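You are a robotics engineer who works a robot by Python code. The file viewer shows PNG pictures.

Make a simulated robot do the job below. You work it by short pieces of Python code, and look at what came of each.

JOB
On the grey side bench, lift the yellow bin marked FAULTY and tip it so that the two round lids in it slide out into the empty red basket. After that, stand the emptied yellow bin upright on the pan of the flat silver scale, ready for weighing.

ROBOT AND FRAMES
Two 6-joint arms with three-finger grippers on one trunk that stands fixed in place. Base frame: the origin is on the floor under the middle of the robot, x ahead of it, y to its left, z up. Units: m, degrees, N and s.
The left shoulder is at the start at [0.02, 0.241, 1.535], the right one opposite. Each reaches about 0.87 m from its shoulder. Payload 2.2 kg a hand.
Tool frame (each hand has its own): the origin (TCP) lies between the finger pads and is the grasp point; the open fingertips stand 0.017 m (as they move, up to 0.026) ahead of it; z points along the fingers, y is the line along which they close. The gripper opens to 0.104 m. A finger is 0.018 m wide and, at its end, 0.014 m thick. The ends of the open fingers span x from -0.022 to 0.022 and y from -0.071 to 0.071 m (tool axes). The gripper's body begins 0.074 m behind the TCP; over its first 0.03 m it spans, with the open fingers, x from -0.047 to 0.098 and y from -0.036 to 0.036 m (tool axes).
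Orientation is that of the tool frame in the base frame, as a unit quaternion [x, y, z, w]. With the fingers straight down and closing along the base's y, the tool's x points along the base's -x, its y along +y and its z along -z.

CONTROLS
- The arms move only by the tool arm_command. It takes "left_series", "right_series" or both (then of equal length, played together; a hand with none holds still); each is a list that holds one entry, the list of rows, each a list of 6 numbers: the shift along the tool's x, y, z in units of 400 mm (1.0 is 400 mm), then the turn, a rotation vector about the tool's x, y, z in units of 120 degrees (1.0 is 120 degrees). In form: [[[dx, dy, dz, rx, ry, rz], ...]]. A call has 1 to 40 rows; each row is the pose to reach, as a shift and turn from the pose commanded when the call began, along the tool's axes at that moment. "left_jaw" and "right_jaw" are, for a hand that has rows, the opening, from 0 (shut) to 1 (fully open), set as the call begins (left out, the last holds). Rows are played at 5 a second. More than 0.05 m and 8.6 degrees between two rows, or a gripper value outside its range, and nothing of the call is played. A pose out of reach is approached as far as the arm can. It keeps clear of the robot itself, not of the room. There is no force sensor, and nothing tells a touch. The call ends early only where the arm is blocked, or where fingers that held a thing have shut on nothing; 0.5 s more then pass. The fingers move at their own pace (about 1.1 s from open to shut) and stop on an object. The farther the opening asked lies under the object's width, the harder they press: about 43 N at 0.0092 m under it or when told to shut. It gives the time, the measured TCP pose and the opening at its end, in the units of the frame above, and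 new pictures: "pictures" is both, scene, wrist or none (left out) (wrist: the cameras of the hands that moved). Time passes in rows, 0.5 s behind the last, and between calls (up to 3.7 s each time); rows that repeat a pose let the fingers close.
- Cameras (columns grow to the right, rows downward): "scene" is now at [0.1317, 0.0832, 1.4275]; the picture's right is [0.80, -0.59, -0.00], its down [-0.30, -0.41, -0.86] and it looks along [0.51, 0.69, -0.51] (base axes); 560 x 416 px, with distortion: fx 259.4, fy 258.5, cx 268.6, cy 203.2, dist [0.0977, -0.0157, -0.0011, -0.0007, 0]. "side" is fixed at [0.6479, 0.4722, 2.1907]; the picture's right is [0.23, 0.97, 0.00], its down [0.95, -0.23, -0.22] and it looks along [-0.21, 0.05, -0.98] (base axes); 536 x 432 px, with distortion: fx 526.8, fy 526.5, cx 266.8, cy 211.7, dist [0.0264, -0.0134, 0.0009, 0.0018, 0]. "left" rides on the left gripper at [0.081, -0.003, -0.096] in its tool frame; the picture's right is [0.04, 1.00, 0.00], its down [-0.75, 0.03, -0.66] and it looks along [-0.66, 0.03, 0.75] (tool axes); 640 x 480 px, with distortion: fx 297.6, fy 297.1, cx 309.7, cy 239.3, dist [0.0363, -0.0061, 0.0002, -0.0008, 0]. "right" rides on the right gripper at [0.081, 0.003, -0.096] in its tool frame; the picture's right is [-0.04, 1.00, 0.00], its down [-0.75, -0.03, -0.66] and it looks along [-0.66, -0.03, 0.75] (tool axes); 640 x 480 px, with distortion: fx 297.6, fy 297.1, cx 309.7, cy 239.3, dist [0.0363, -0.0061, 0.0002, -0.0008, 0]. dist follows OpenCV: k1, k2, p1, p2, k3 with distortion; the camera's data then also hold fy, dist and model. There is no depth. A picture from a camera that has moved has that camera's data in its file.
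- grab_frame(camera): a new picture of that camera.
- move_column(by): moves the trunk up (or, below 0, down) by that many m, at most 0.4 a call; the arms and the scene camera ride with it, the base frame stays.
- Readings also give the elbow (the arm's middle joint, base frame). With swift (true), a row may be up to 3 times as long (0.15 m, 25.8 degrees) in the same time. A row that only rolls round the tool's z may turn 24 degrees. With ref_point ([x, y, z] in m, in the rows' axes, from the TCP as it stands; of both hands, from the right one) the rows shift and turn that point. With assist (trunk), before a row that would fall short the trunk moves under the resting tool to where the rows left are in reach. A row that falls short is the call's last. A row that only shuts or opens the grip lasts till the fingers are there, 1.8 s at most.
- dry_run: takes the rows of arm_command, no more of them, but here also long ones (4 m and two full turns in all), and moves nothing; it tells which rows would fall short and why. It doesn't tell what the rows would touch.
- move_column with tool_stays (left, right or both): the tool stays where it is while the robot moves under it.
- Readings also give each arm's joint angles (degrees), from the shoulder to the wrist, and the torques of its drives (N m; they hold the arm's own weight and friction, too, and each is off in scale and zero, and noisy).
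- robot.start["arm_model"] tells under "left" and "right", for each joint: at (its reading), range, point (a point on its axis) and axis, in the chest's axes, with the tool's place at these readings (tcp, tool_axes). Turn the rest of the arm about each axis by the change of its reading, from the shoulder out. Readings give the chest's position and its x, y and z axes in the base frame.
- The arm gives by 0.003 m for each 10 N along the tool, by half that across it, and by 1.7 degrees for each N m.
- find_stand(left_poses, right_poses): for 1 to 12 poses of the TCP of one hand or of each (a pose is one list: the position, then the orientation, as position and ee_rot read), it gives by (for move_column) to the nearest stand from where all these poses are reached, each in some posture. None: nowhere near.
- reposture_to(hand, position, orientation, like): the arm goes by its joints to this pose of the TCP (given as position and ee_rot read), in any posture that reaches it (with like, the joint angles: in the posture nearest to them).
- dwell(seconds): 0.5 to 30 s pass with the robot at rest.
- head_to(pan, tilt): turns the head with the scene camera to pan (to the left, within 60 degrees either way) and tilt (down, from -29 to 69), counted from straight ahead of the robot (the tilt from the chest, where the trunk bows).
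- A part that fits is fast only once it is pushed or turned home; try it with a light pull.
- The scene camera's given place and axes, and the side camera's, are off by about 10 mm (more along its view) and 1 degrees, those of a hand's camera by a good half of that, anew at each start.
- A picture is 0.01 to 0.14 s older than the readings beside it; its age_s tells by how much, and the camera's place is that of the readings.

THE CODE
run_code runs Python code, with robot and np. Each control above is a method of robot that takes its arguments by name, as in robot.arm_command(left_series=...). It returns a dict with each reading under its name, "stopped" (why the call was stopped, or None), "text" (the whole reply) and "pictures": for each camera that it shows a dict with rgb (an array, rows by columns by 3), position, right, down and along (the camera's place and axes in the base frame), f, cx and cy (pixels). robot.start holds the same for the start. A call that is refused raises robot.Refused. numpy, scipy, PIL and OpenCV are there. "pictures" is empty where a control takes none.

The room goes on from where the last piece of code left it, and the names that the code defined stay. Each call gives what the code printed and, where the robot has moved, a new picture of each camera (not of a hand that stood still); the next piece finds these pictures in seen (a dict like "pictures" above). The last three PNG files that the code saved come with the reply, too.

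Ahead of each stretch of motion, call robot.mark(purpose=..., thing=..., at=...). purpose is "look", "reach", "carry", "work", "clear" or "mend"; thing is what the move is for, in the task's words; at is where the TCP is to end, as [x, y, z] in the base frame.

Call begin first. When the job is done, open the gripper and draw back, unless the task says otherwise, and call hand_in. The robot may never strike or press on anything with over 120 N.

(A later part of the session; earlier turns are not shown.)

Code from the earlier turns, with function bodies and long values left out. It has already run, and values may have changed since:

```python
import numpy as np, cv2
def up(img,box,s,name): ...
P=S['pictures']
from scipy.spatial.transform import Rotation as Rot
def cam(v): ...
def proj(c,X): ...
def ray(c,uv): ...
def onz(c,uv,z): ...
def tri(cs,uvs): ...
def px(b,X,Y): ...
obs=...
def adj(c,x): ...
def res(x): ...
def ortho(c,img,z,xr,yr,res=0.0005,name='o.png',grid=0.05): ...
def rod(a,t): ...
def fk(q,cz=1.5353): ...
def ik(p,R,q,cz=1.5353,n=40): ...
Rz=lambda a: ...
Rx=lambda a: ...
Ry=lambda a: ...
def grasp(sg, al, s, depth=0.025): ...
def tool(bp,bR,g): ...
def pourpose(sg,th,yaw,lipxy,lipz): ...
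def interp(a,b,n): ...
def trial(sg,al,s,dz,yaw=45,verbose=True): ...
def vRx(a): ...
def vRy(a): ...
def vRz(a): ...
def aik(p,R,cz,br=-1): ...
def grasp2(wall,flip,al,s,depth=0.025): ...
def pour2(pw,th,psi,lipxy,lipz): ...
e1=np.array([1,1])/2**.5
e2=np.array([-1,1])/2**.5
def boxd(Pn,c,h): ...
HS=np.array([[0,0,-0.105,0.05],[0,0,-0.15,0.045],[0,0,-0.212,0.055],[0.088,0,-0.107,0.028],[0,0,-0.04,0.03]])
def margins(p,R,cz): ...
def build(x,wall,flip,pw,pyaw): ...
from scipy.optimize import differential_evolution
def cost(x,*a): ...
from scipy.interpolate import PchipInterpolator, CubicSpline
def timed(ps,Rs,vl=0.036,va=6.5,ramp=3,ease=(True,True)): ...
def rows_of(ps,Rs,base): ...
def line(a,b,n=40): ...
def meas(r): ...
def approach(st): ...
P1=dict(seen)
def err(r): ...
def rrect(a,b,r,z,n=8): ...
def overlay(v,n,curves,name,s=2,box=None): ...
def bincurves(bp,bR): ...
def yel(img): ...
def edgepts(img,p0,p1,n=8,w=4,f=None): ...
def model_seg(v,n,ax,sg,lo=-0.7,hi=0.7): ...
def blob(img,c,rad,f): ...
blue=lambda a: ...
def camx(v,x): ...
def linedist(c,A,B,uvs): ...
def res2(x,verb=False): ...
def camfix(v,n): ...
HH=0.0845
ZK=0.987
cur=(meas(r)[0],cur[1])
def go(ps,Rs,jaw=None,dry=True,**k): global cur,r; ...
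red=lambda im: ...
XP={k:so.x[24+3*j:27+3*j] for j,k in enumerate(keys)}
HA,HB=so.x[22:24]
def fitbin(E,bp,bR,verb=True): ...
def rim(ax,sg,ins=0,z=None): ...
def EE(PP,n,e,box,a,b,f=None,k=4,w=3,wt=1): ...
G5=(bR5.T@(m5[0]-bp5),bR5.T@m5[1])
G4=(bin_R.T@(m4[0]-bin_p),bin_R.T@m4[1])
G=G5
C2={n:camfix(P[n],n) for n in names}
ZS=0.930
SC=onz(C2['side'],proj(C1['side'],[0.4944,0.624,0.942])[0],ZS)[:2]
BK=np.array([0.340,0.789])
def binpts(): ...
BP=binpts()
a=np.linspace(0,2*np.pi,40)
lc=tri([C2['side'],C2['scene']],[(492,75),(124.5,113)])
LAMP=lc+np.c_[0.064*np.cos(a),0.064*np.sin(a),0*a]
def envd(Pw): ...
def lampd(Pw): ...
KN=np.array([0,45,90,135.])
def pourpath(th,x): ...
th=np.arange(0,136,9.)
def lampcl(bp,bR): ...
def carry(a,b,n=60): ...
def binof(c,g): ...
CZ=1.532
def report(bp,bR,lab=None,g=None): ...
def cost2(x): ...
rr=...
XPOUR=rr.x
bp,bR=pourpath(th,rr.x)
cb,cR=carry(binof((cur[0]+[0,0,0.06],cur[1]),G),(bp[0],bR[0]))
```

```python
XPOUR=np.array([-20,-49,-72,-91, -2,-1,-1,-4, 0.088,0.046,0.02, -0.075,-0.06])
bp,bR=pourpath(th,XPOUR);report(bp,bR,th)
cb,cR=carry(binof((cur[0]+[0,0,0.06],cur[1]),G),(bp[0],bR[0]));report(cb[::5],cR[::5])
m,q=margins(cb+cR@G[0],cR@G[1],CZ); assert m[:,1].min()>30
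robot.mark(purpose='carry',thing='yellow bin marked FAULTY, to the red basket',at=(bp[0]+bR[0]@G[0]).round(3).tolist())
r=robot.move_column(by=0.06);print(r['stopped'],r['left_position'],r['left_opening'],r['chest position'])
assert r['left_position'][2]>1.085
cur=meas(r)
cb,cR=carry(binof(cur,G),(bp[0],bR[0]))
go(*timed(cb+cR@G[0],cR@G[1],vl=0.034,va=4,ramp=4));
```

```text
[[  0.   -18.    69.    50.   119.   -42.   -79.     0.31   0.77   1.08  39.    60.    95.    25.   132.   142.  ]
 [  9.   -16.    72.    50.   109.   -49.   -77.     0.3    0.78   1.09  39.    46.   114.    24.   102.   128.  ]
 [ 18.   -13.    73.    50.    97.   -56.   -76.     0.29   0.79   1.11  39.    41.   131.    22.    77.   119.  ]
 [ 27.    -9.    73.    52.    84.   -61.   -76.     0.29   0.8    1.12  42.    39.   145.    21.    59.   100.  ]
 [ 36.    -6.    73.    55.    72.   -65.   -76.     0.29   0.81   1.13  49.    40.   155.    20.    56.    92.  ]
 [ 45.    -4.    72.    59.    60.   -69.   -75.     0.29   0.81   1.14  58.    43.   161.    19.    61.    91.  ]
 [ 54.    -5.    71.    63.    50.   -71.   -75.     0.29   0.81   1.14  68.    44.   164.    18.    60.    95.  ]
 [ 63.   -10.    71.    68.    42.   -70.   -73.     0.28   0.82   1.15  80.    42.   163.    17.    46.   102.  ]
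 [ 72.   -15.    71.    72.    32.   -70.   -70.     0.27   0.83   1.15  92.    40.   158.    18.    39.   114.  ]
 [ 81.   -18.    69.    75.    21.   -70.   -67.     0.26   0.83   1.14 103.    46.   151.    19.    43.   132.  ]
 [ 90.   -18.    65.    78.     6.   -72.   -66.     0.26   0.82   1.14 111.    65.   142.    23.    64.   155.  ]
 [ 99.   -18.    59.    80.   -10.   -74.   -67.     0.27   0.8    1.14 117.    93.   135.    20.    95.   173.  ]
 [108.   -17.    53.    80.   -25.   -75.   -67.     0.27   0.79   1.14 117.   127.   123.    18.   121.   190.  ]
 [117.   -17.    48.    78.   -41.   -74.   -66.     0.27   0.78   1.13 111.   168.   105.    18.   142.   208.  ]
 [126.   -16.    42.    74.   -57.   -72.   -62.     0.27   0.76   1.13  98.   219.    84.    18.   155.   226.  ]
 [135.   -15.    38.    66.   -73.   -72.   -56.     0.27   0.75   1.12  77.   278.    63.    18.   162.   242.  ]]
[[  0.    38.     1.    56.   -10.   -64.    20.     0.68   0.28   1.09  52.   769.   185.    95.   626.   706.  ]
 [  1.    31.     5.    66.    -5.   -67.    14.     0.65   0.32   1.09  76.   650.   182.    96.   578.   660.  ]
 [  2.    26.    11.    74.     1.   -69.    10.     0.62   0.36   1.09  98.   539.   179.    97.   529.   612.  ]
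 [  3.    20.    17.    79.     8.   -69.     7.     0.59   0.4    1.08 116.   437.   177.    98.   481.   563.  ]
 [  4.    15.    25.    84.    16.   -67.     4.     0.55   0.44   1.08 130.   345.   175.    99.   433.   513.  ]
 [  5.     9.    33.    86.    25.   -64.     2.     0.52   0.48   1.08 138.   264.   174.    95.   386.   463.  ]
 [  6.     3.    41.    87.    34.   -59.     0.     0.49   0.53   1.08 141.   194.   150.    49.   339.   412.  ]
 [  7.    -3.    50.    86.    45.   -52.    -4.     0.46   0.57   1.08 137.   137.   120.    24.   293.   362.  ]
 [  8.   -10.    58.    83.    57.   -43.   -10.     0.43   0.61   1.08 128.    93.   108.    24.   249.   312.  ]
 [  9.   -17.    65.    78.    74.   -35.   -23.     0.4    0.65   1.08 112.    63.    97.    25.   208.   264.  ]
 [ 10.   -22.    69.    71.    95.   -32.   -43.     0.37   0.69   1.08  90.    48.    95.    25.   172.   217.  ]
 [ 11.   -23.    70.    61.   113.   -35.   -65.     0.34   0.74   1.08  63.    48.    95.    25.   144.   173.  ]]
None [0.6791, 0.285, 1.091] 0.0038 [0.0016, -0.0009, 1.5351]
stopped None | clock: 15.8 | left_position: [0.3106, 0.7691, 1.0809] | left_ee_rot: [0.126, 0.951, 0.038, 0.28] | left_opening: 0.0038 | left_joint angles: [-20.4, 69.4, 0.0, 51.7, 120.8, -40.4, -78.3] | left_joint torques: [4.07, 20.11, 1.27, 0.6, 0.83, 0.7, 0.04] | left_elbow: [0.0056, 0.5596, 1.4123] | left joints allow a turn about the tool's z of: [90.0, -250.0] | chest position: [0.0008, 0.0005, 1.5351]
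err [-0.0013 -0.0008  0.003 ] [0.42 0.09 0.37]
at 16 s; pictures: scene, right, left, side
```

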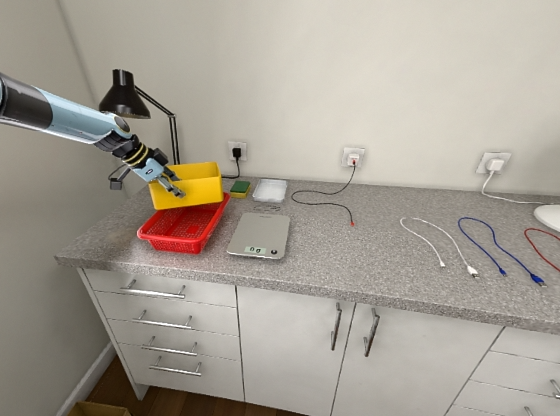

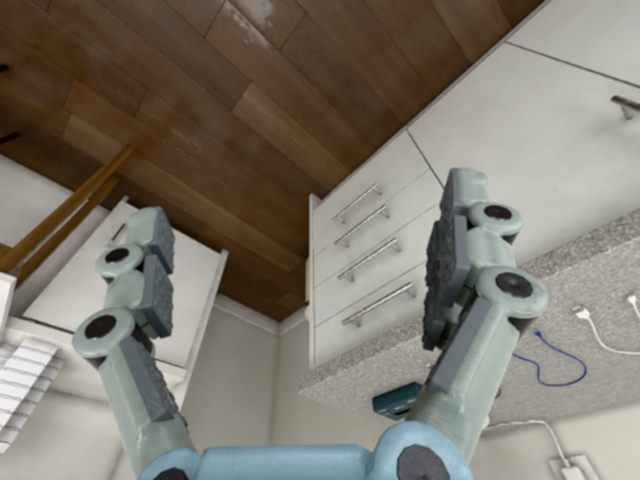

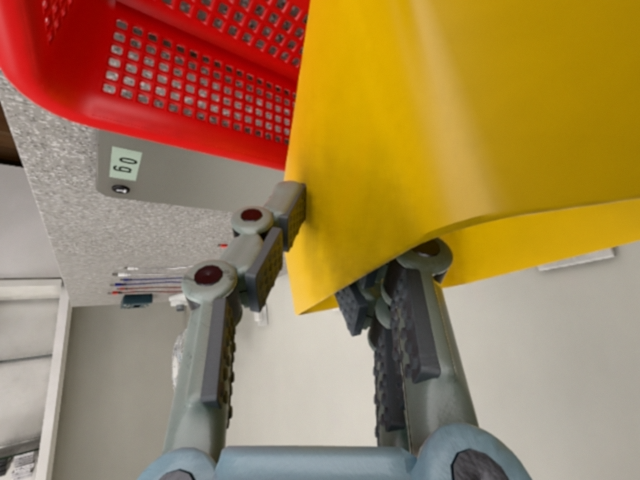

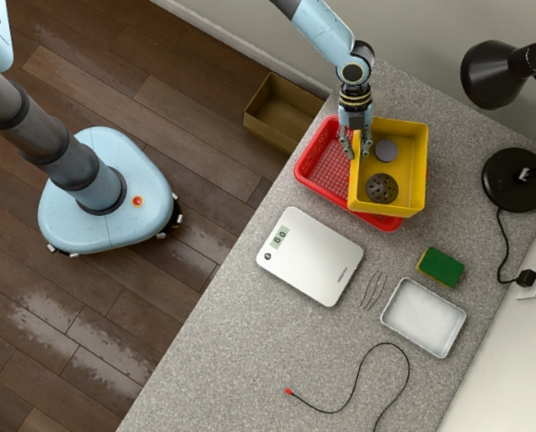

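```python
P6=dict(seen);r6=r
def wristfit(PP,rr,g):
    bp,bR=binof(meas(rr),g); c=camfix(PP['left'],'left'); im=PP['left']['rgb']
    return bp,bR
b6=binof(meas(r6),G)
KR=np.r_[BK,ZK]+rrect(0.142,0.098,0.025,0)@Rz(45).T
overlay(P6['left'],'left',bincurves(*b6)+[KR],'a.png')
overlay(P6['scene'],'scene',bincurves(*b6)+[KR],'b.png',6,(100,130,260,270))
overlay(P6['side'],'side',bincurves(*b6)+[KR],'c.png',6,(280,90,450,240))
```

```text
at 16 s; pictures: a.png, b.png, c.png
```

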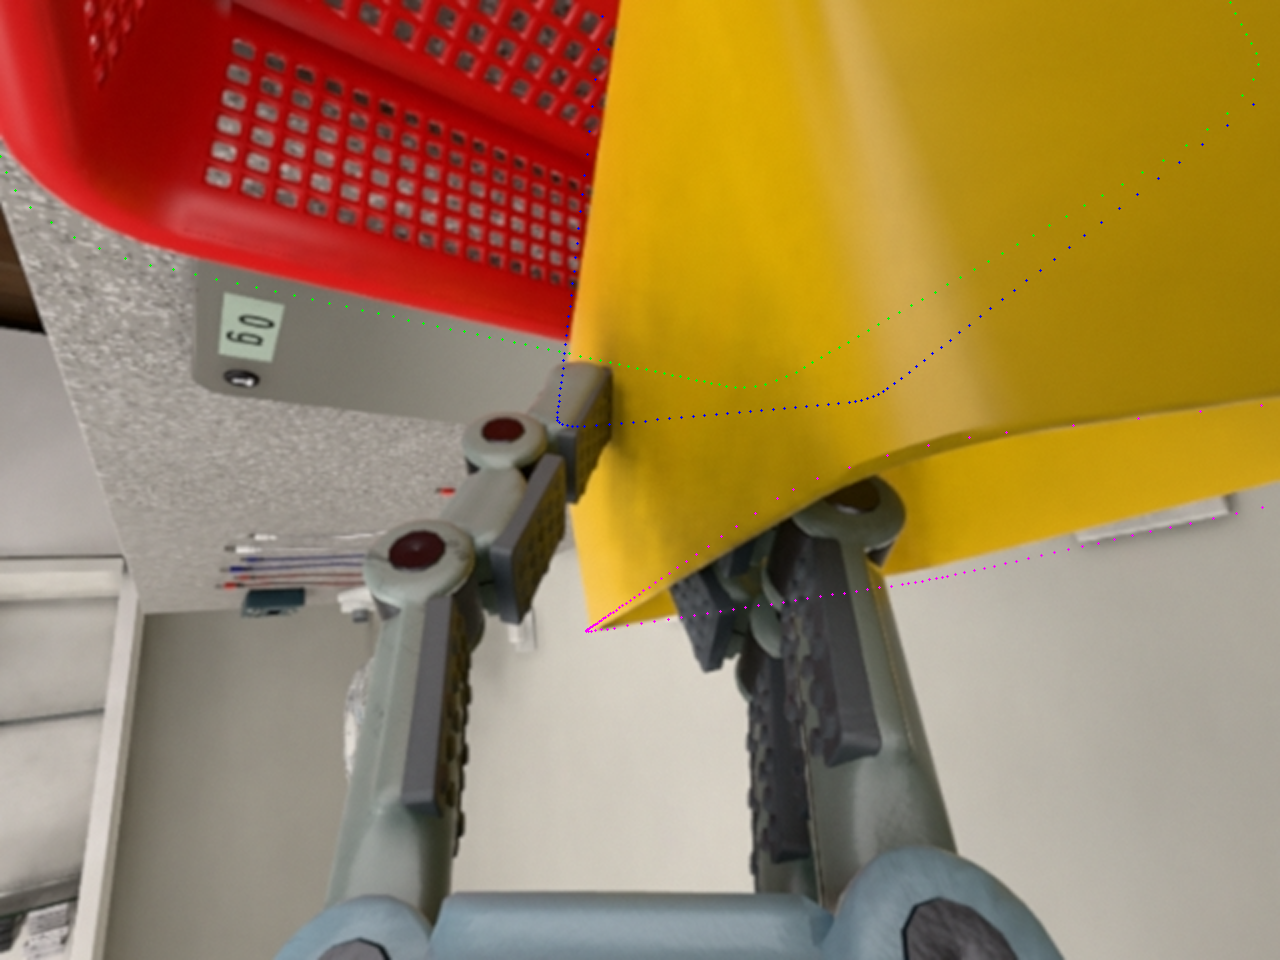

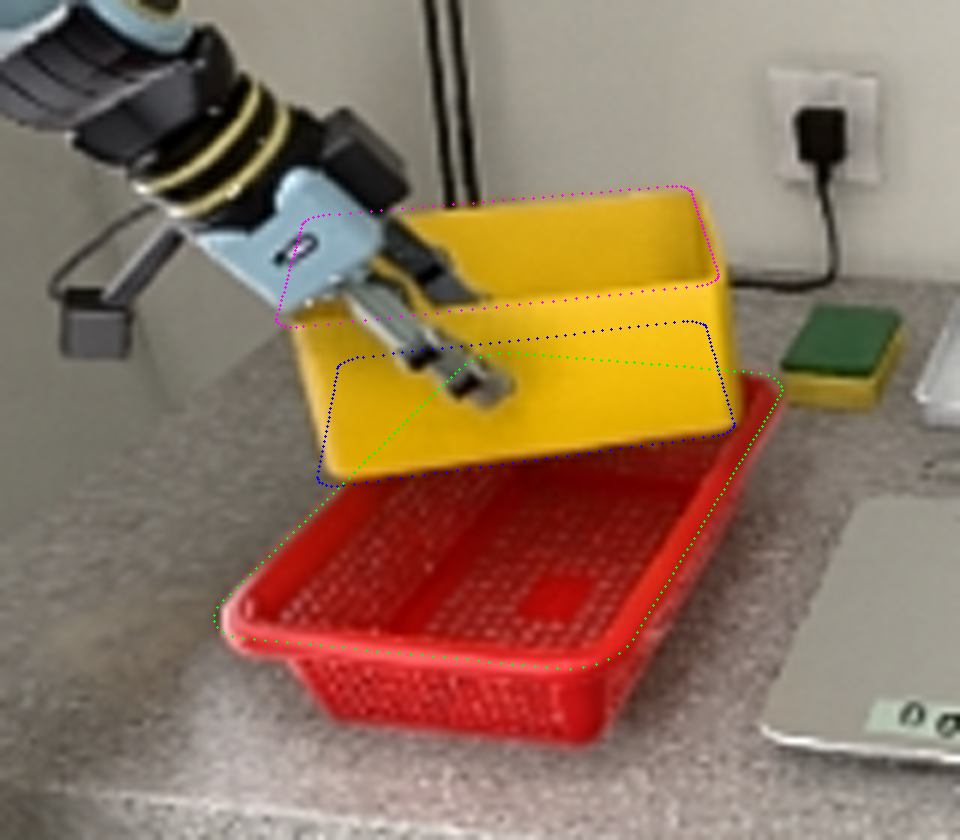

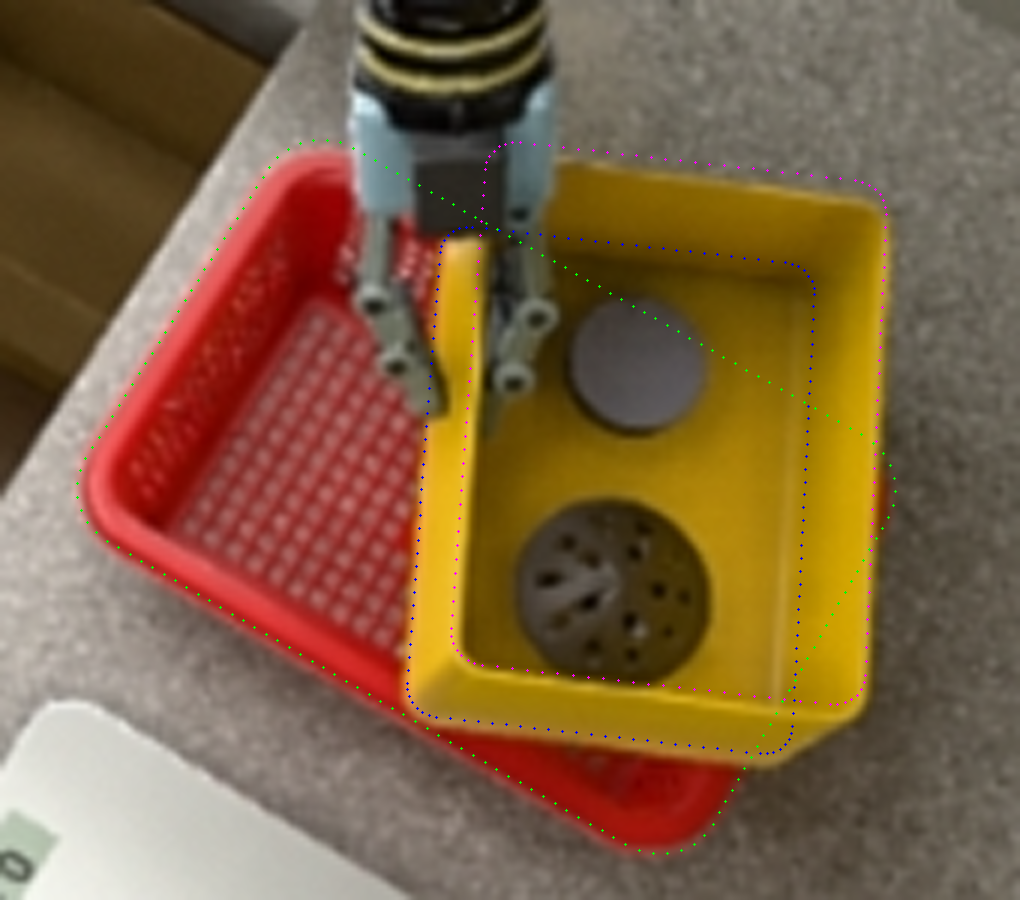

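```python
b2=(0,0,2);bs=(280,90,6)
E=[EE(P6,'side',rim(0,-1),bs,(590,163),(840,195)),EE(P6,'side',rim(1,1),bs,(886,260),(880,420)),
   EE(P6,'left',rim(0,-1,0.0025),b2,(1050,429),(1260,400),red),EE(P6,'left',rim(1,1),b2,(1000,553),(1260,486)),EE(P6,'left',rim(0,1),b2,(620,626),(665,618),k=2),
   EE(P6,'left',rim(1,-1,0.001),b2,(690,573),(790,514),k=3)]
bp6,bR6=fitbin(E,*b6)
m6=meas(r6);G6=(bR6.T@(m6[0]-bp6),bR6.T@m6[1])
print(bp6-b6[0],Rot.from_matrix(bR6).as_euler('ZYX',degrees=True),G6[0]+G6[1]@[0,0,0.015],np.degrees(Rot.from_matrix(G6[1].T@G4[1]).as_rotvec()))
def hinge(g,deg):
    R=g[1]@Rx(-deg); t=np.array([0,0,0.015]); return g[0]+g[1]@t-R@t,R
G=hinge(G5,2.0)
print(np.degrees(Rot.from_matrix(G[1].T@G4[1]).as_rotvec()))
bp,bR=pourpath(th,XPOUR);report(bp,bR,th)
```

```text
side [ 1.   0.5  0.2 -0.1]
side [0.8 0.7 0.5 0.3]
left [ 0.1 -0.  -0.1 -0.5]
left [-0.1 -0.1 -0.2 -0.3]
left [-0.4 -0.4]
left [-0.6 -0.2 -0.1]
[ 0.00356996 -0.00094603 -0.00291225] [-21.20632522  -0.00609943  -3.54054397] [-0.01896293 -0.07430136  0.04907837] [14.46780971 -0.14555498  0.82512355]
[14.01828791  0.02418376  0.49398258]
[[  0.   -22.    70.    53.   121.   -38.   -77.     0.31   0.77   1.08  45.    53.    94.    25.   132.   150.  ]
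 [  9.   -21.    73.    53.   112.   -44.   -75.     0.3    0.78   1.09  45.    38.   114.    24.   102.   133.  ]
 [ 18.   -18.    75.    54.   100.   -50.   -74.     0.29   0.79   1.11  46.    31.   131.    22.    77.   123.  ]
 [ 27.   -15.    75.    55.    88.   -56.   -74.     0.29   0.8    1.12  49.    30.   144.    21.    59.   105.  ]
 [ 36.   -12.    75.    58.    75.   -61.   -73.     0.29   0.81   1.13  55.    30.   154.    20.    56.    95.  ]
 [ 45.   -10.    74.    61.    63.   -65.   -73.     0.29   0.81   1.14  64.    33.   161.    19.    61.    94.  ]
 [ 54.   -10.    73.    65.    53.   -67.   -72.     0.29   0.81   1.14  74.    35.   163.    18.    60.    98.  ]
 [ 63.   -14.    74.    69.    44.   -67.   -70.     0.28   0.82   1.15  85.    32.   162.    17.    46.   105.  ]
 [ 72.   -19.    74.    73.    34.   -66.   -67.     0.27   0.83   1.15  97.    31.   158.    18.    39.   116.  ]
 [ 81.   -22.    71.    77.    21.   -68.   -64.     0.26   0.83   1.14 107.    38.   150.    19.    43.   133.  ]
 [ 90.   -21.    66.    79.     6.   -70.   -64.     0.26   0.82   1.14 115.    57.   142.    23.    64.   155.  ]
 [ 99.   -20.    60.    81.   -10.   -73.   -65.     0.27   0.8    1.14 120.    86.   135.    20.    95.   173.  ]
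 [108.   -19.    54.    81.   -25.   -73.   -66.     0.27   0.79   1.14 120.   119.   123.    18.   121.   190.  ]
 [117.   -19.    48.    79.   -41.   -73.   -65.     0.27   0.78   1.13 114.   161.   105.    18.   142.   208.  ]
 [126.   -18.    43.    74.   -57.   -71.   -61.     0.27   0.76   1.13 100.   210.    84.    18.   155.   225.  ]
 [135.   -16.    39.    67.   -74.   -71.   -55.     0.27   0.75   1.12  79.   270.    64.    18.   162.   242.  ]]
at 16 s; pictures: none, as the robot has not moved
```

```python
def toolpath(thv):
    bp,bR=pourpath(thv,XPOUR); return bp+bR@G[0],bR@G[1]
def blend(ps,Rs,start,n):
    w=np.clip(1-np.arange(len(ps))/n,0,1)[:,None]
    rv=Rot.from_matrix(start[1]@Rs[0].T).as_rotvec()
    return ps+w*(start[0]-ps[0]),Rot.from_rotvec(w*rv).as_matrix()@Rs
pa,Ra=timed(*blend(*toolpath(np.arange(0,80.1,1)),cur,25),vl=0.03,va=6.5,ramp=3,ease=(True,False))
pb,Rb=timed(*toolpath(np.arange(80,122.1,1)),vl=0.03,va=4.2,ramp=3,ease=(False,True))
ps=np.vstack([pa,pb]);Rs=np.concatenate([Ra,Rb]);print(len(ps),np.abs(rows_of(ps,Rs,cur)).max(0))
robot.mark(purpose='work',thing='tip the yellow bin so the two round lids slide into the red basket',at=ps[-1].round(3).tolist())
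go(ps,Rs);
```

```text
29 [0.05773827 0.13393828 0.20453393 0.33614729 0.74958509 0.76907021]
stopped None | clock: 22.2 | left_position: [0.2719, 0.7667, 1.1329] | left_ee_rot: [0.549, 0.446, 0.534, -0.464] | left_opening: 0.0038 | left_joint angles: [-18.6, 45.2, 0.0, 76.7, -50.5, -72.0, -62.8] | left_joint torques: [3.87, 15.13, 0.61, 4.21, -1.41, -1.36, 0.3] | left_elbow: [-0.027, 0.4856, 1.2946] | left joints allow a turn about the tool's z of: [110.0, -230.0] | chest position: [0.0005, 0.0004, 1.5352]
err [-0.0006 -0.0009  0.0032] [ 0.28 -0.2  -0.03]
at 22 s; pictures: scene, left, side
```

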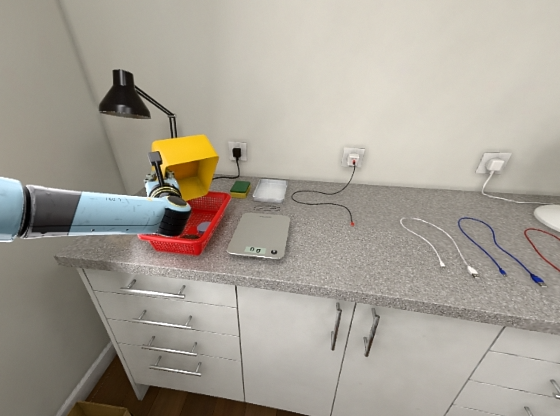

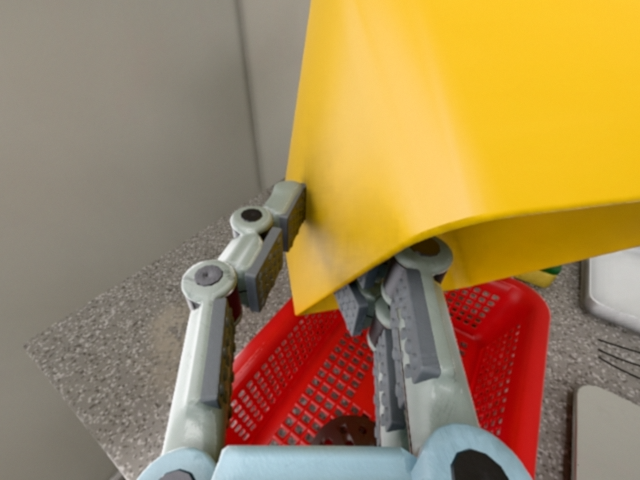

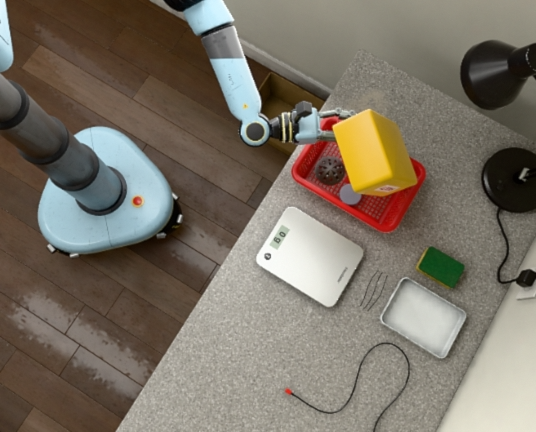

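```python
P7=dict(seen);r7=r
up(P7['side']['rgb'],(245,100,445,320),5,'a.png'); up(P7['scene']['rgb'],(125,125,305,270),6,'b.png')
CZ=1.535
Gp=hinge(G5,1.0)
PL=np.r_[SC+0.017*e1,ZS]; PR=Rz(-45)
b7=binof(cur,Gp); print(b7[0])
def back(n=100):
    t=np.linspace(0,1,n); f=np.clip(t/0.9,0,1); f=1-(1-f)**1.3
    rv=Rot.from_matrix(PR@b7[1].T).as_rotvec(); R=Rot.from_rotvec(f[:,None]*rv).as_matrix()@b7[1]
    c=np.array([0,0,HH/2]); c0=b7[0]+b7[1]@c; c3=PL+[0,0,0.03]+c
    c1=c0+[0.04,-0.06,0.04]; c2=c3+[0.01,-0.01,0.13]
    T=t[:,None]; cc=(1-T)**3*c0+3*T*(1-T)**2*c1+3*T*T*(1-T)*c2+T**3*c3
    return cc-R@c,R
kb,kR=back(101);report(kb[::5],kR[::5],g=Gp);report(PL[None],PR[None],g=Gp)
```

```text
[0.34437406 0.83661328 1.13708566]
[[  0.   -18.    45.    76.   -50.   -71.   -63.     0.27   0.77   1.13 105.   192.    93.    18.   150.   218.  ]
 [  1.   -20.    49.    83.   -38.   -74.   -64.     0.28   0.76   1.14 128.   151.   112.    24.   157.   223.  ]
 [  2.   -21.    52.    88.   -26.   -77.   -63.     0.29   0.75   1.14 147.   118.   130.    27.   163.   229.  ]
 [  3.   -21.    56.    92.   -15.   -78.   -61.     0.3    0.74   1.14 161.    90.   142.    31.   167.   236.  ]
 [  4.   -21.    60.    95.    -4.   -79.   -58.     0.31   0.73   1.15 171.    69.   149.    34.   169.   244.  ]
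 [  5.   -21.    64.    96.     7.   -78.   -54.     0.32   0.71   1.15 177.    53.   154.    29.   171.   248.  ]
 [  6.   -20.    67.    97.    16.   -76.   -51.     0.33   0.7    1.15 180.    42.   159.    26.   175.   244.  ]
 [  7.   -19.    70.    97.    25.   -73.   -48.     0.34   0.69   1.15 178.    34.   161.    24.   181.   241.  ]
 [  8.   -18.    71.    96.    33.   -70.   -47.     0.35   0.68   1.15 175.    31.   162.    27.   189.   239.  ]
 [  9.   -17.    71.    94.    40.   -66.   -47.     0.37   0.67   1.14 169.    30.   161.    49.   199.   238.  ]
 [ 10.   -15.    71.    92.    46.   -64.   -48.     0.38   0.66   1.14 161.    33.   159.    69.   212.   238.  ]
 [ 11.   -13.    69.    90.    52.   -61.   -50.     0.39   0.65   1.13 152.    39.   157.    81.   226.   239.  ]
 [ 12.   -11.    67.    87.    57.   -59.   -52.     0.4    0.64   1.13 142.    47.   153.    87.   242.   241.  ]
 [ 13.    -8.    65.    84.    63.   -57.   -55.     0.41   0.63   1.12 131.    58.   148.    86.   260.   244.  ]
 [ 14.    -6.    63.    80.    67.   -56.   -58.     0.42   0.62   1.11 119.    72.   141.    78.   274.   249.  ]
 [ 15.    -4.    60.    77.    72.   -55.   -62.     0.43   0.62   1.1  107.    89.   133.    65.   281.   255.  ]
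 [ 16.    -2.    57.    72.    76.   -54.   -66.     0.43   0.61   1.09  94.   110.   124.    49.   290.   264.  ]
 [ 17.     0.    55.    68.    80.   -54.   -70.     0.44   0.61   1.07  81.   133.   105.    35.   301.   264.  ]
 [ 18.     2.    52.    63.    83.   -53.   -75.     0.44   0.6    1.06  69.   159.    84.    30.   311.   260.  ]
 [ 19.     4.    50.    60.    81.   -53.   -77.     0.44   0.6    1.04  60.   184.    67.    31.   321.   261.  ]
 [ 20.     7.    47.    55.    81.   -53.   -81.     0.44   0.6    1.02  49.   211.    48.    30.   330.   262.  ]]
[[  0.    11.    44.    47.    81.   -52.   -88.     0.44   0.6    0.99  32.   260.    18.    20.   348.   266.  ]]
at 22 s; pictures: a.png, b.png
```

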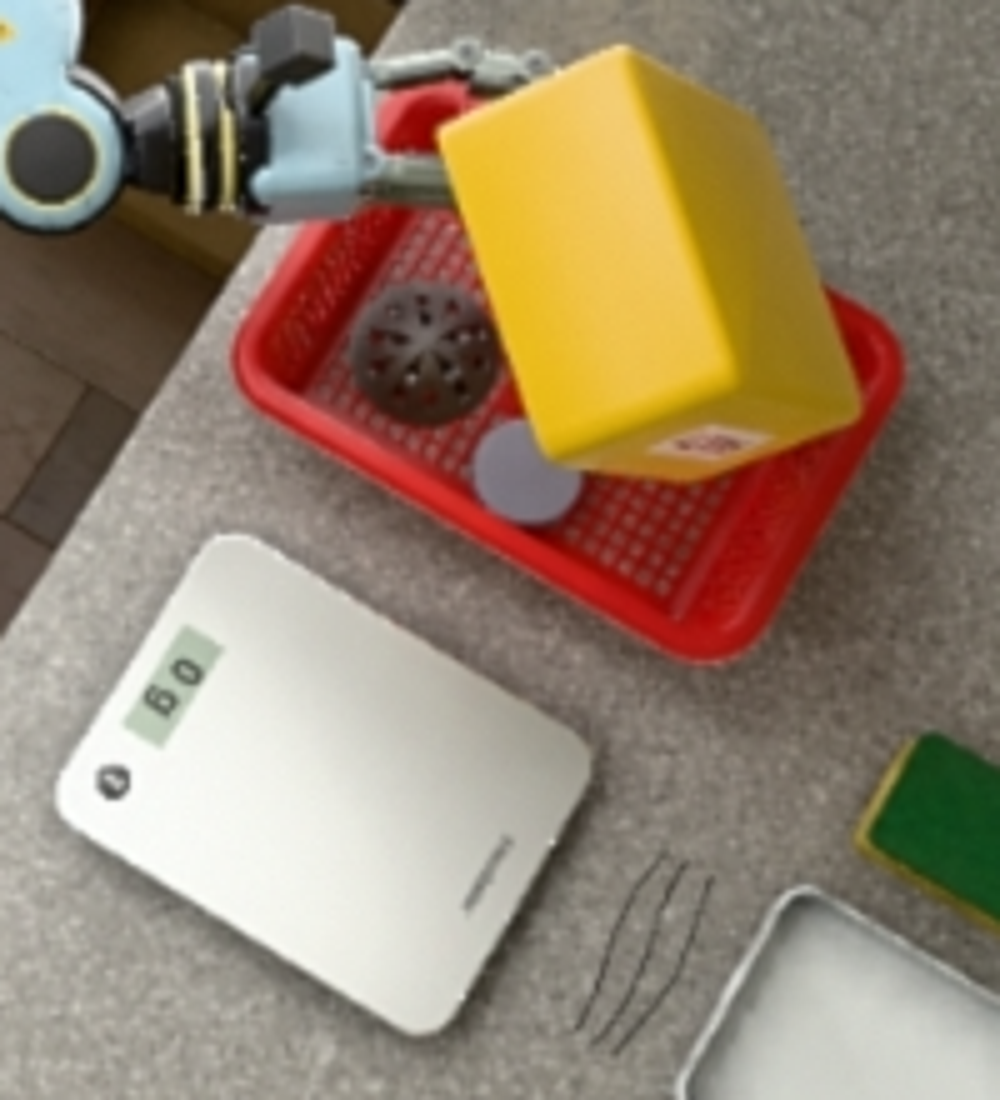

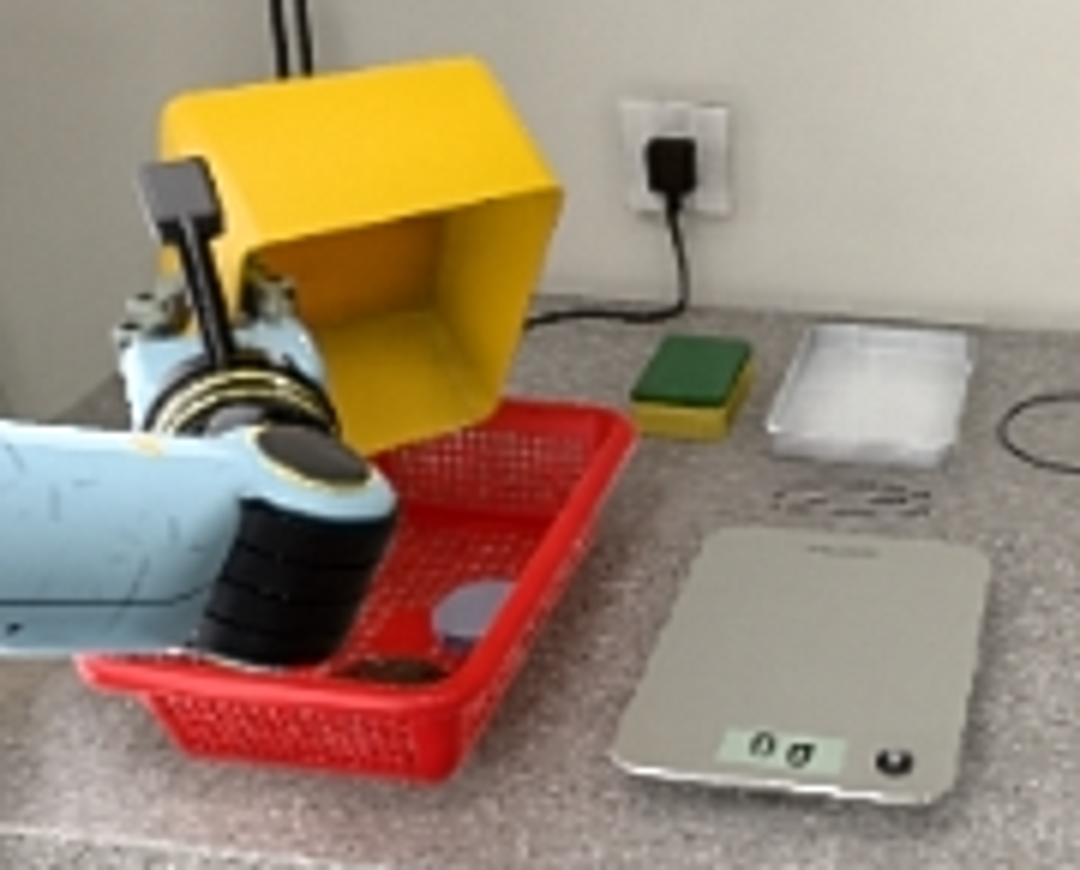

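```python
robot.mark(purpose='carry',thing='emptied yellow bin, onto the pan of the silver scale',at=(PL+PR@Gp[0]).round(3).tolist())
ps,Rs=timed(kb+kR@Gp[0],kR@Gp[1],vl=0.025,va=7,ramp=3);print(len(ps))
go(ps,Rs);
```

```text
23
stopped None | clock: 27.0 | left_position: [0.4412, 0.603, 1.0237] | left_ee_rot: [0.332, 0.897, -0.001, 0.292] | left_opening: 0.0038 | left_joint angles: [5.3, 47.9, 0.0, 56.8, 80.8, -52.2, -80.1] | left_joint torques: [8.61, 16.49, 0.91, 6.45, 0.82, 0.65, 0.07] | left_elbow: [0.0681, 0.4977, 1.3077] | left joints allow a turn about the tool's z of: [90.0, -250.0] | chest position: [0.0008, 0.0003, 1.5351]
err [-0.0024  0.0004  0.0027] [ 0.4  -0.17  0.12]
at 27 s; pictures: scene, left, side
```

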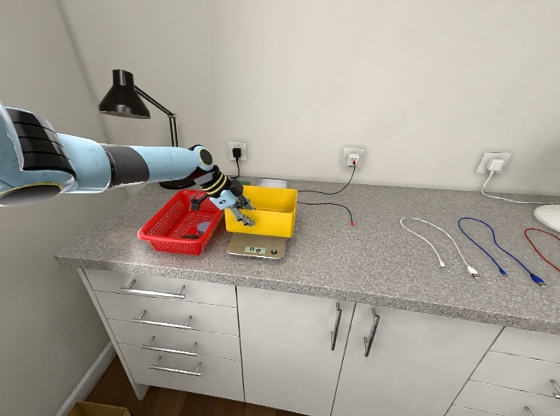

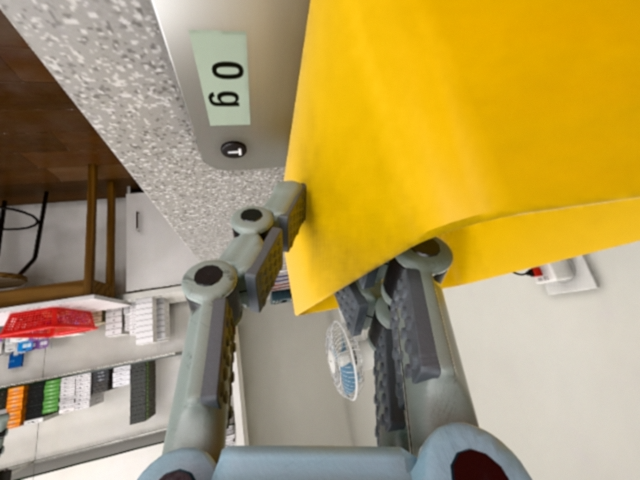

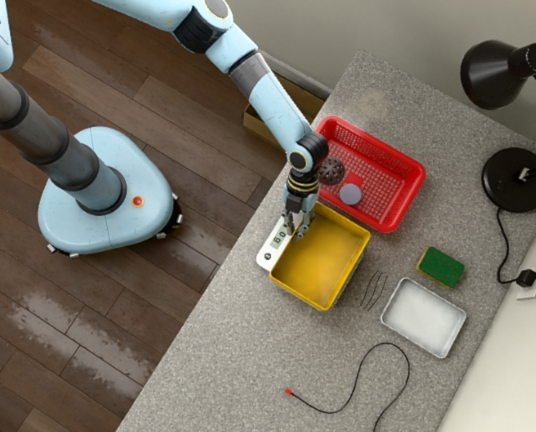

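```python
P8=dict(seen);r8=r;m8=meas(r8)
b8=binof(m8,hinge(G5,2.0))
def autoE(PP,n,b,ax,sg,lo,hi,ins=0,w=3,k=3,f=None,z=None):
    A,B=rim(ax,sg,ins,z); e=np.array([A+(B-A)*lo,A+(B-A)*hi]); uv=proj(camfix(PP[n],n),b[0]+e@b[1].T)
    im=PP[n]['rgb']; return (PP[n],n,A,B,edgepts(im,uv[0],uv[1],n=k,w=w,f=None if f is None else f(im)),1)
E=[autoE(P8,'side',b8,1,1,0.15,0.85),autoE(P8,'side',b8,0,-1,0.4,0.85),autoE(P8,'scene',b8,1,1,0.3,0.85),
   EE(P8,'left',rim(0,-1,0.0025),b2,(1050,429),(1260,400),red),EE(P8,'left',rim(1,1),b2,(1200,505),(1260,488),k=2),EE(P8,'left',rim(1,1),b2,(970,561),(1010,552),k=2),EE(P8,'left',rim(0,1),b2,(620,626),(665,618),k=2),
   EE(P8,'left',rim(1,-1,0.001),b2,(690,573),(790,514),k=3)]
b8=fitbin(E,*b8);G8=(b8[1].T@(m8[0]-b8[0]),b8[1].T@m8[1])
print(b8[0],PL,Rot.from_matrix(b8[1]).as_euler('ZYX',degrees=True),G8[0]+G8[1]@[0,0,0.015],np.degrees(Rot.from_matrix(G8[1].T@G4[1]).as_rotvec()))
SR=np.r_[SC,ZS]+rrect(0.11,0.084,0.018,0)@Rz(45).T
overlay(P8['left'],'left',bincurves(*b8)+[SR,np.array([XP[k] for k in ('tare','d_nl','d_fl','d_fr','d_nr')])],'a.png')
overlay(P8['scene'],'scene',bincurves(*b8)+[SR],'b.png',7,(170,160,310,270))
overlay(P8['side'],'side',bincurves(*b8)+[SR],'c.png',6,(240,150,400,320))
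print('tare',tri([camfix(P8['left'],'left'),C2['side'],C2['left']],[(233.5,149.3),obs['tare']['side'],obs['tare']['left']]))
print('d_fr',tri([camfix(P8['left'],'left'),C2['side'],C2['left']],[(250,124.5),obs['d_fr']['side'],obs['d_fr']['left']]))
```

```text
side [ 0.4  0.2 -0.1]
side [0.1 0.2 0.1]
scene [-0.2  0.  -0.3]
left [ 0.2  0.2 -0.3 -0.4]
left [-0.2 -0.1]
left [0.2 0. ]
left [-0.1 -0. ]
left [ 0.   0.1 -0.2]
[0.51652369 0.63708743 0.96089484] [0.5144542  0.63796773 0.93      ] [-45.47164835   0.06294584  -0.528009  ] [-0.02098079 -0.07452752  0.04965515] [14.12097689 -0.06586064  0.50032669]
tare [0.47985268 0.52706949 0.92795613]
d_fr [0.47024438 0.55344787 0.92788104]
at 27 s; pictures: a.png, b.png, c.png
```

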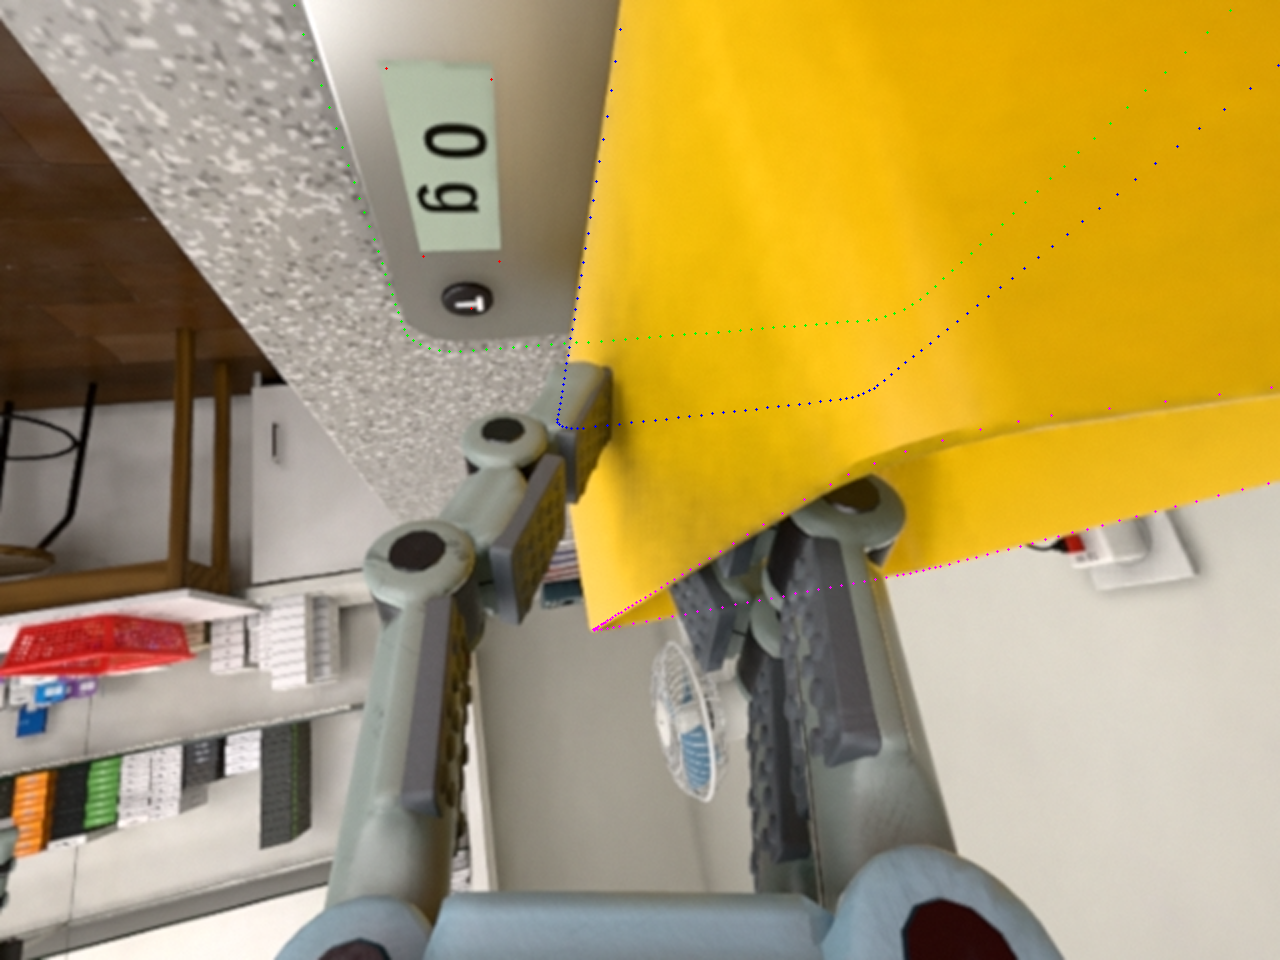

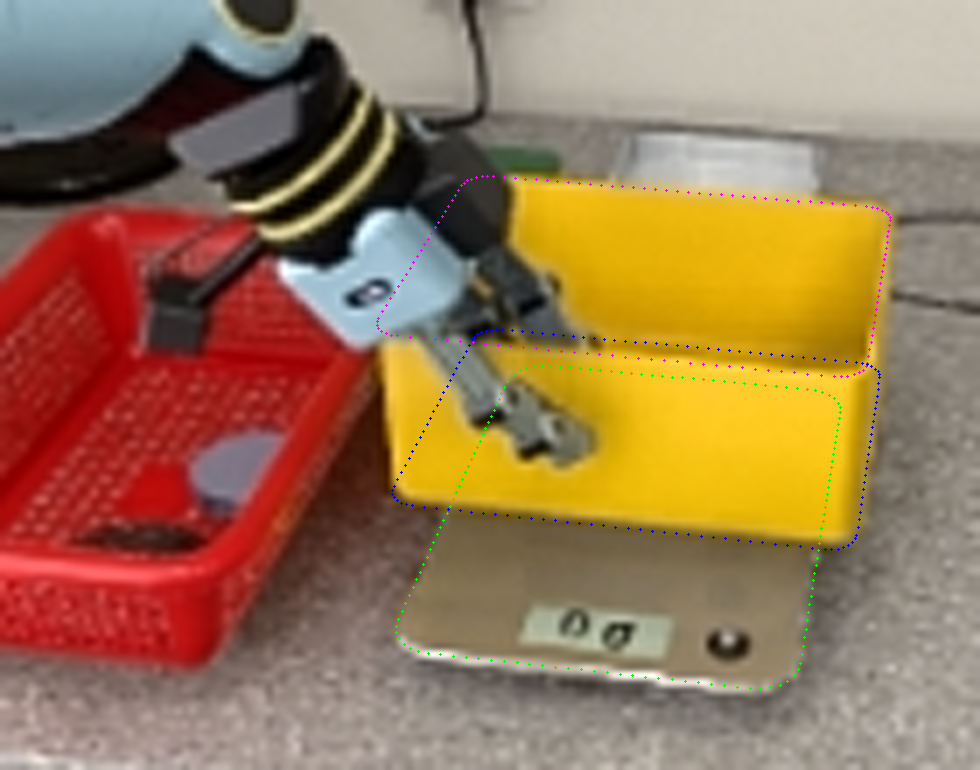

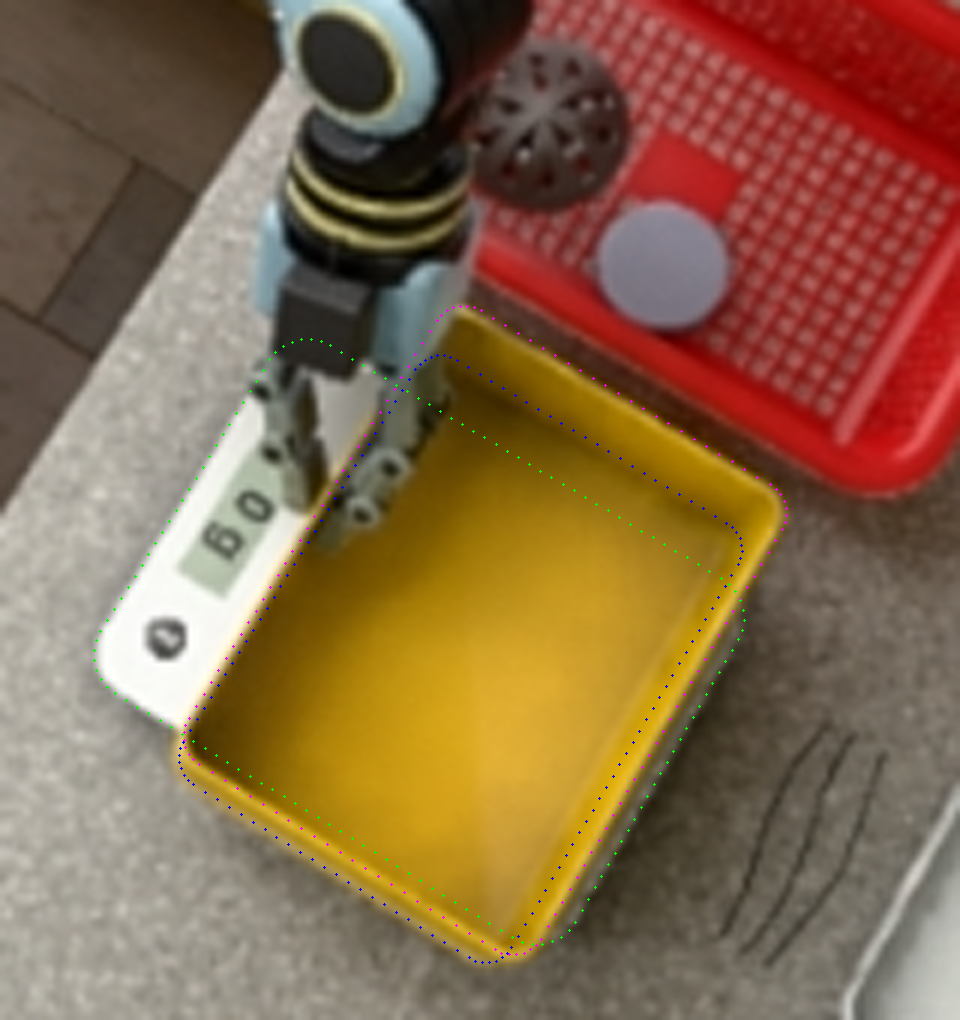

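```python
print(camfix(P8['left'],'left')['p'])
dR=PR@b8[1].T
tp=PL+PR@G8[0]; d=tp-m8[0]; d[2]=-0.033; print(d)
go(*timed(*line(cur,(cur[0]+d,dR@cur[1])),vl=0.011,ramp=3));
```

```text
[0.34732347 0.66135275 1.05791141]
[-0.00224184 -0.00009653 -0.033     ]
stopped None | clock: 28.8 | left_position: [0.4412, 0.6044, 0.9901] | left_ee_rot: [0.329, 0.897, 0.004, 0.295] | left_opening: 0.0038 | left_joint angles: [8.6, 44.3, 0.0, 48.9, 81.0, -50.3, -87.1] | left_joint torques: [9.04, 16.55, 1.12, 6.36, 0.88, 0.49, 0.03] | left_elbow: [0.0876, 0.4797, 1.297] | left joints allow a turn about the tool's z of: [80.0, -260.0] | chest position: [0.0007, 0.0004, 1.5351]
err [-0.0002  0.0019  0.0021] [ 0.37 -0.24  0.13]
at 29 s; pictures: scene, left, side
```

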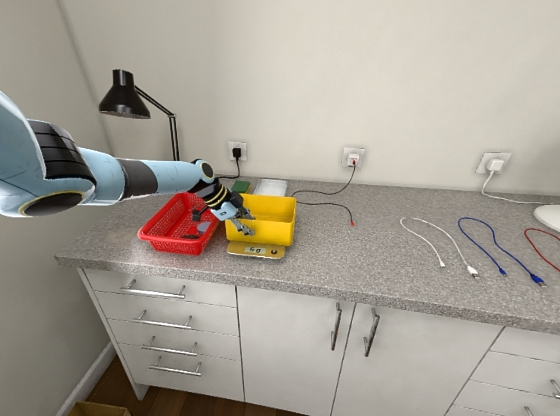

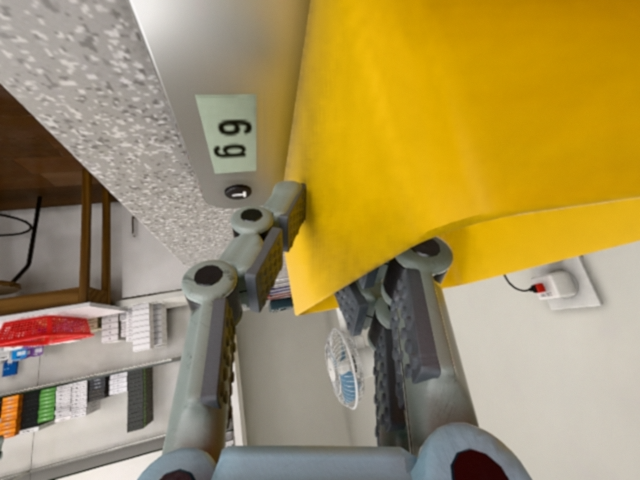

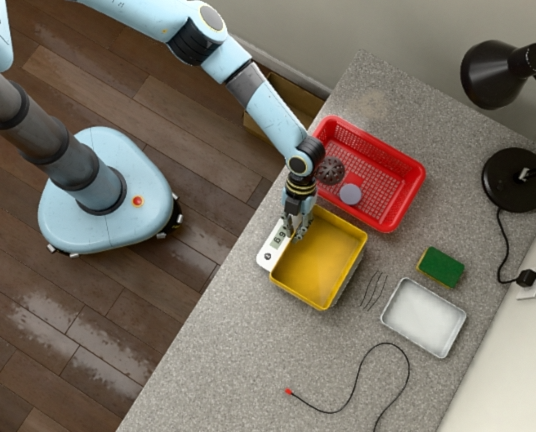

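```python
g=robot.grab_frame(camera='left'); up(g['pictures']['left']['rgb'][::-1].transpose(1,0,2)[::-1,::-1].copy(),(40,300,240,480),4,'a.png'); print(g['text'][:200])
```

```text
taken
at 29 s; pictures: a.png
```

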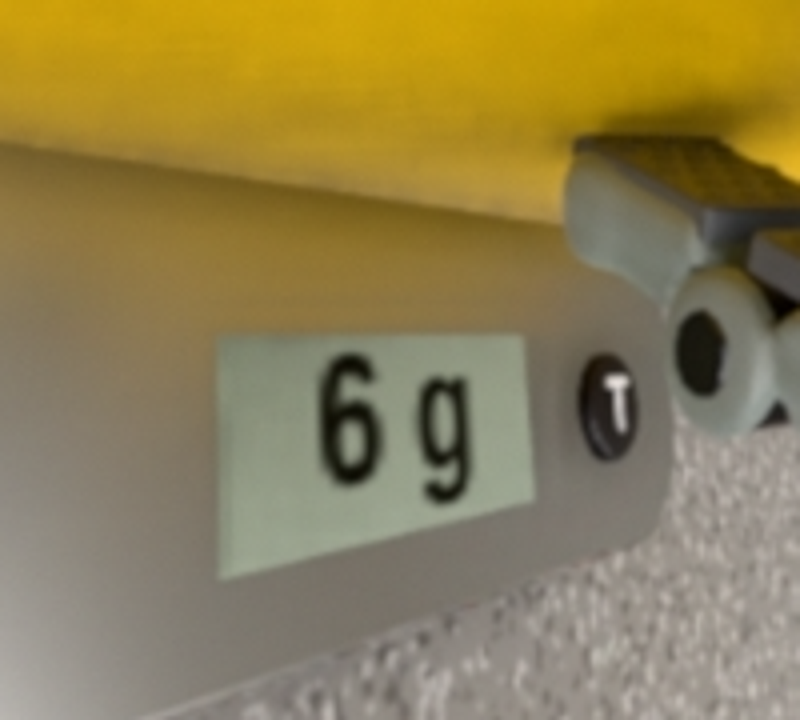

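```python
END=np.array([0.42,0.52,1.16])
robot.mark(purpose='clear',thing='emptied yellow bin on the scale',at=END.tolist())
p=cur[0]+[0,0,-0.001]
go([p]*3,[cur[1]]*3,jaw=0.4);
```

```text
stopped None | clock: 30.0 | left_position: [0.4411, 0.6044, 0.9896] | left_ee_rot: [0.329, 0.897, 0.004, 0.295] | left_opening: 0.0419 | left_joint angles: [8.7, 44.2, 0.0, 48.7, 81.0, -50.2, -87.3] | left_joint torques: [9.62, 14.74, 0.62, 5.37, 0.86, 0.27, 0.16] | left_elbow: [0.0841, 0.4798, 1.2984] | left joints allow a turn about the tool's z of: [80.0, -260.0] | chest position: [0.0006, 0.0002, 1.5352]
err [-0.0003  0.0019  0.0026] [ 0.37 -0.24  0.13]
at 30 s; pictures: scene, left, side
```

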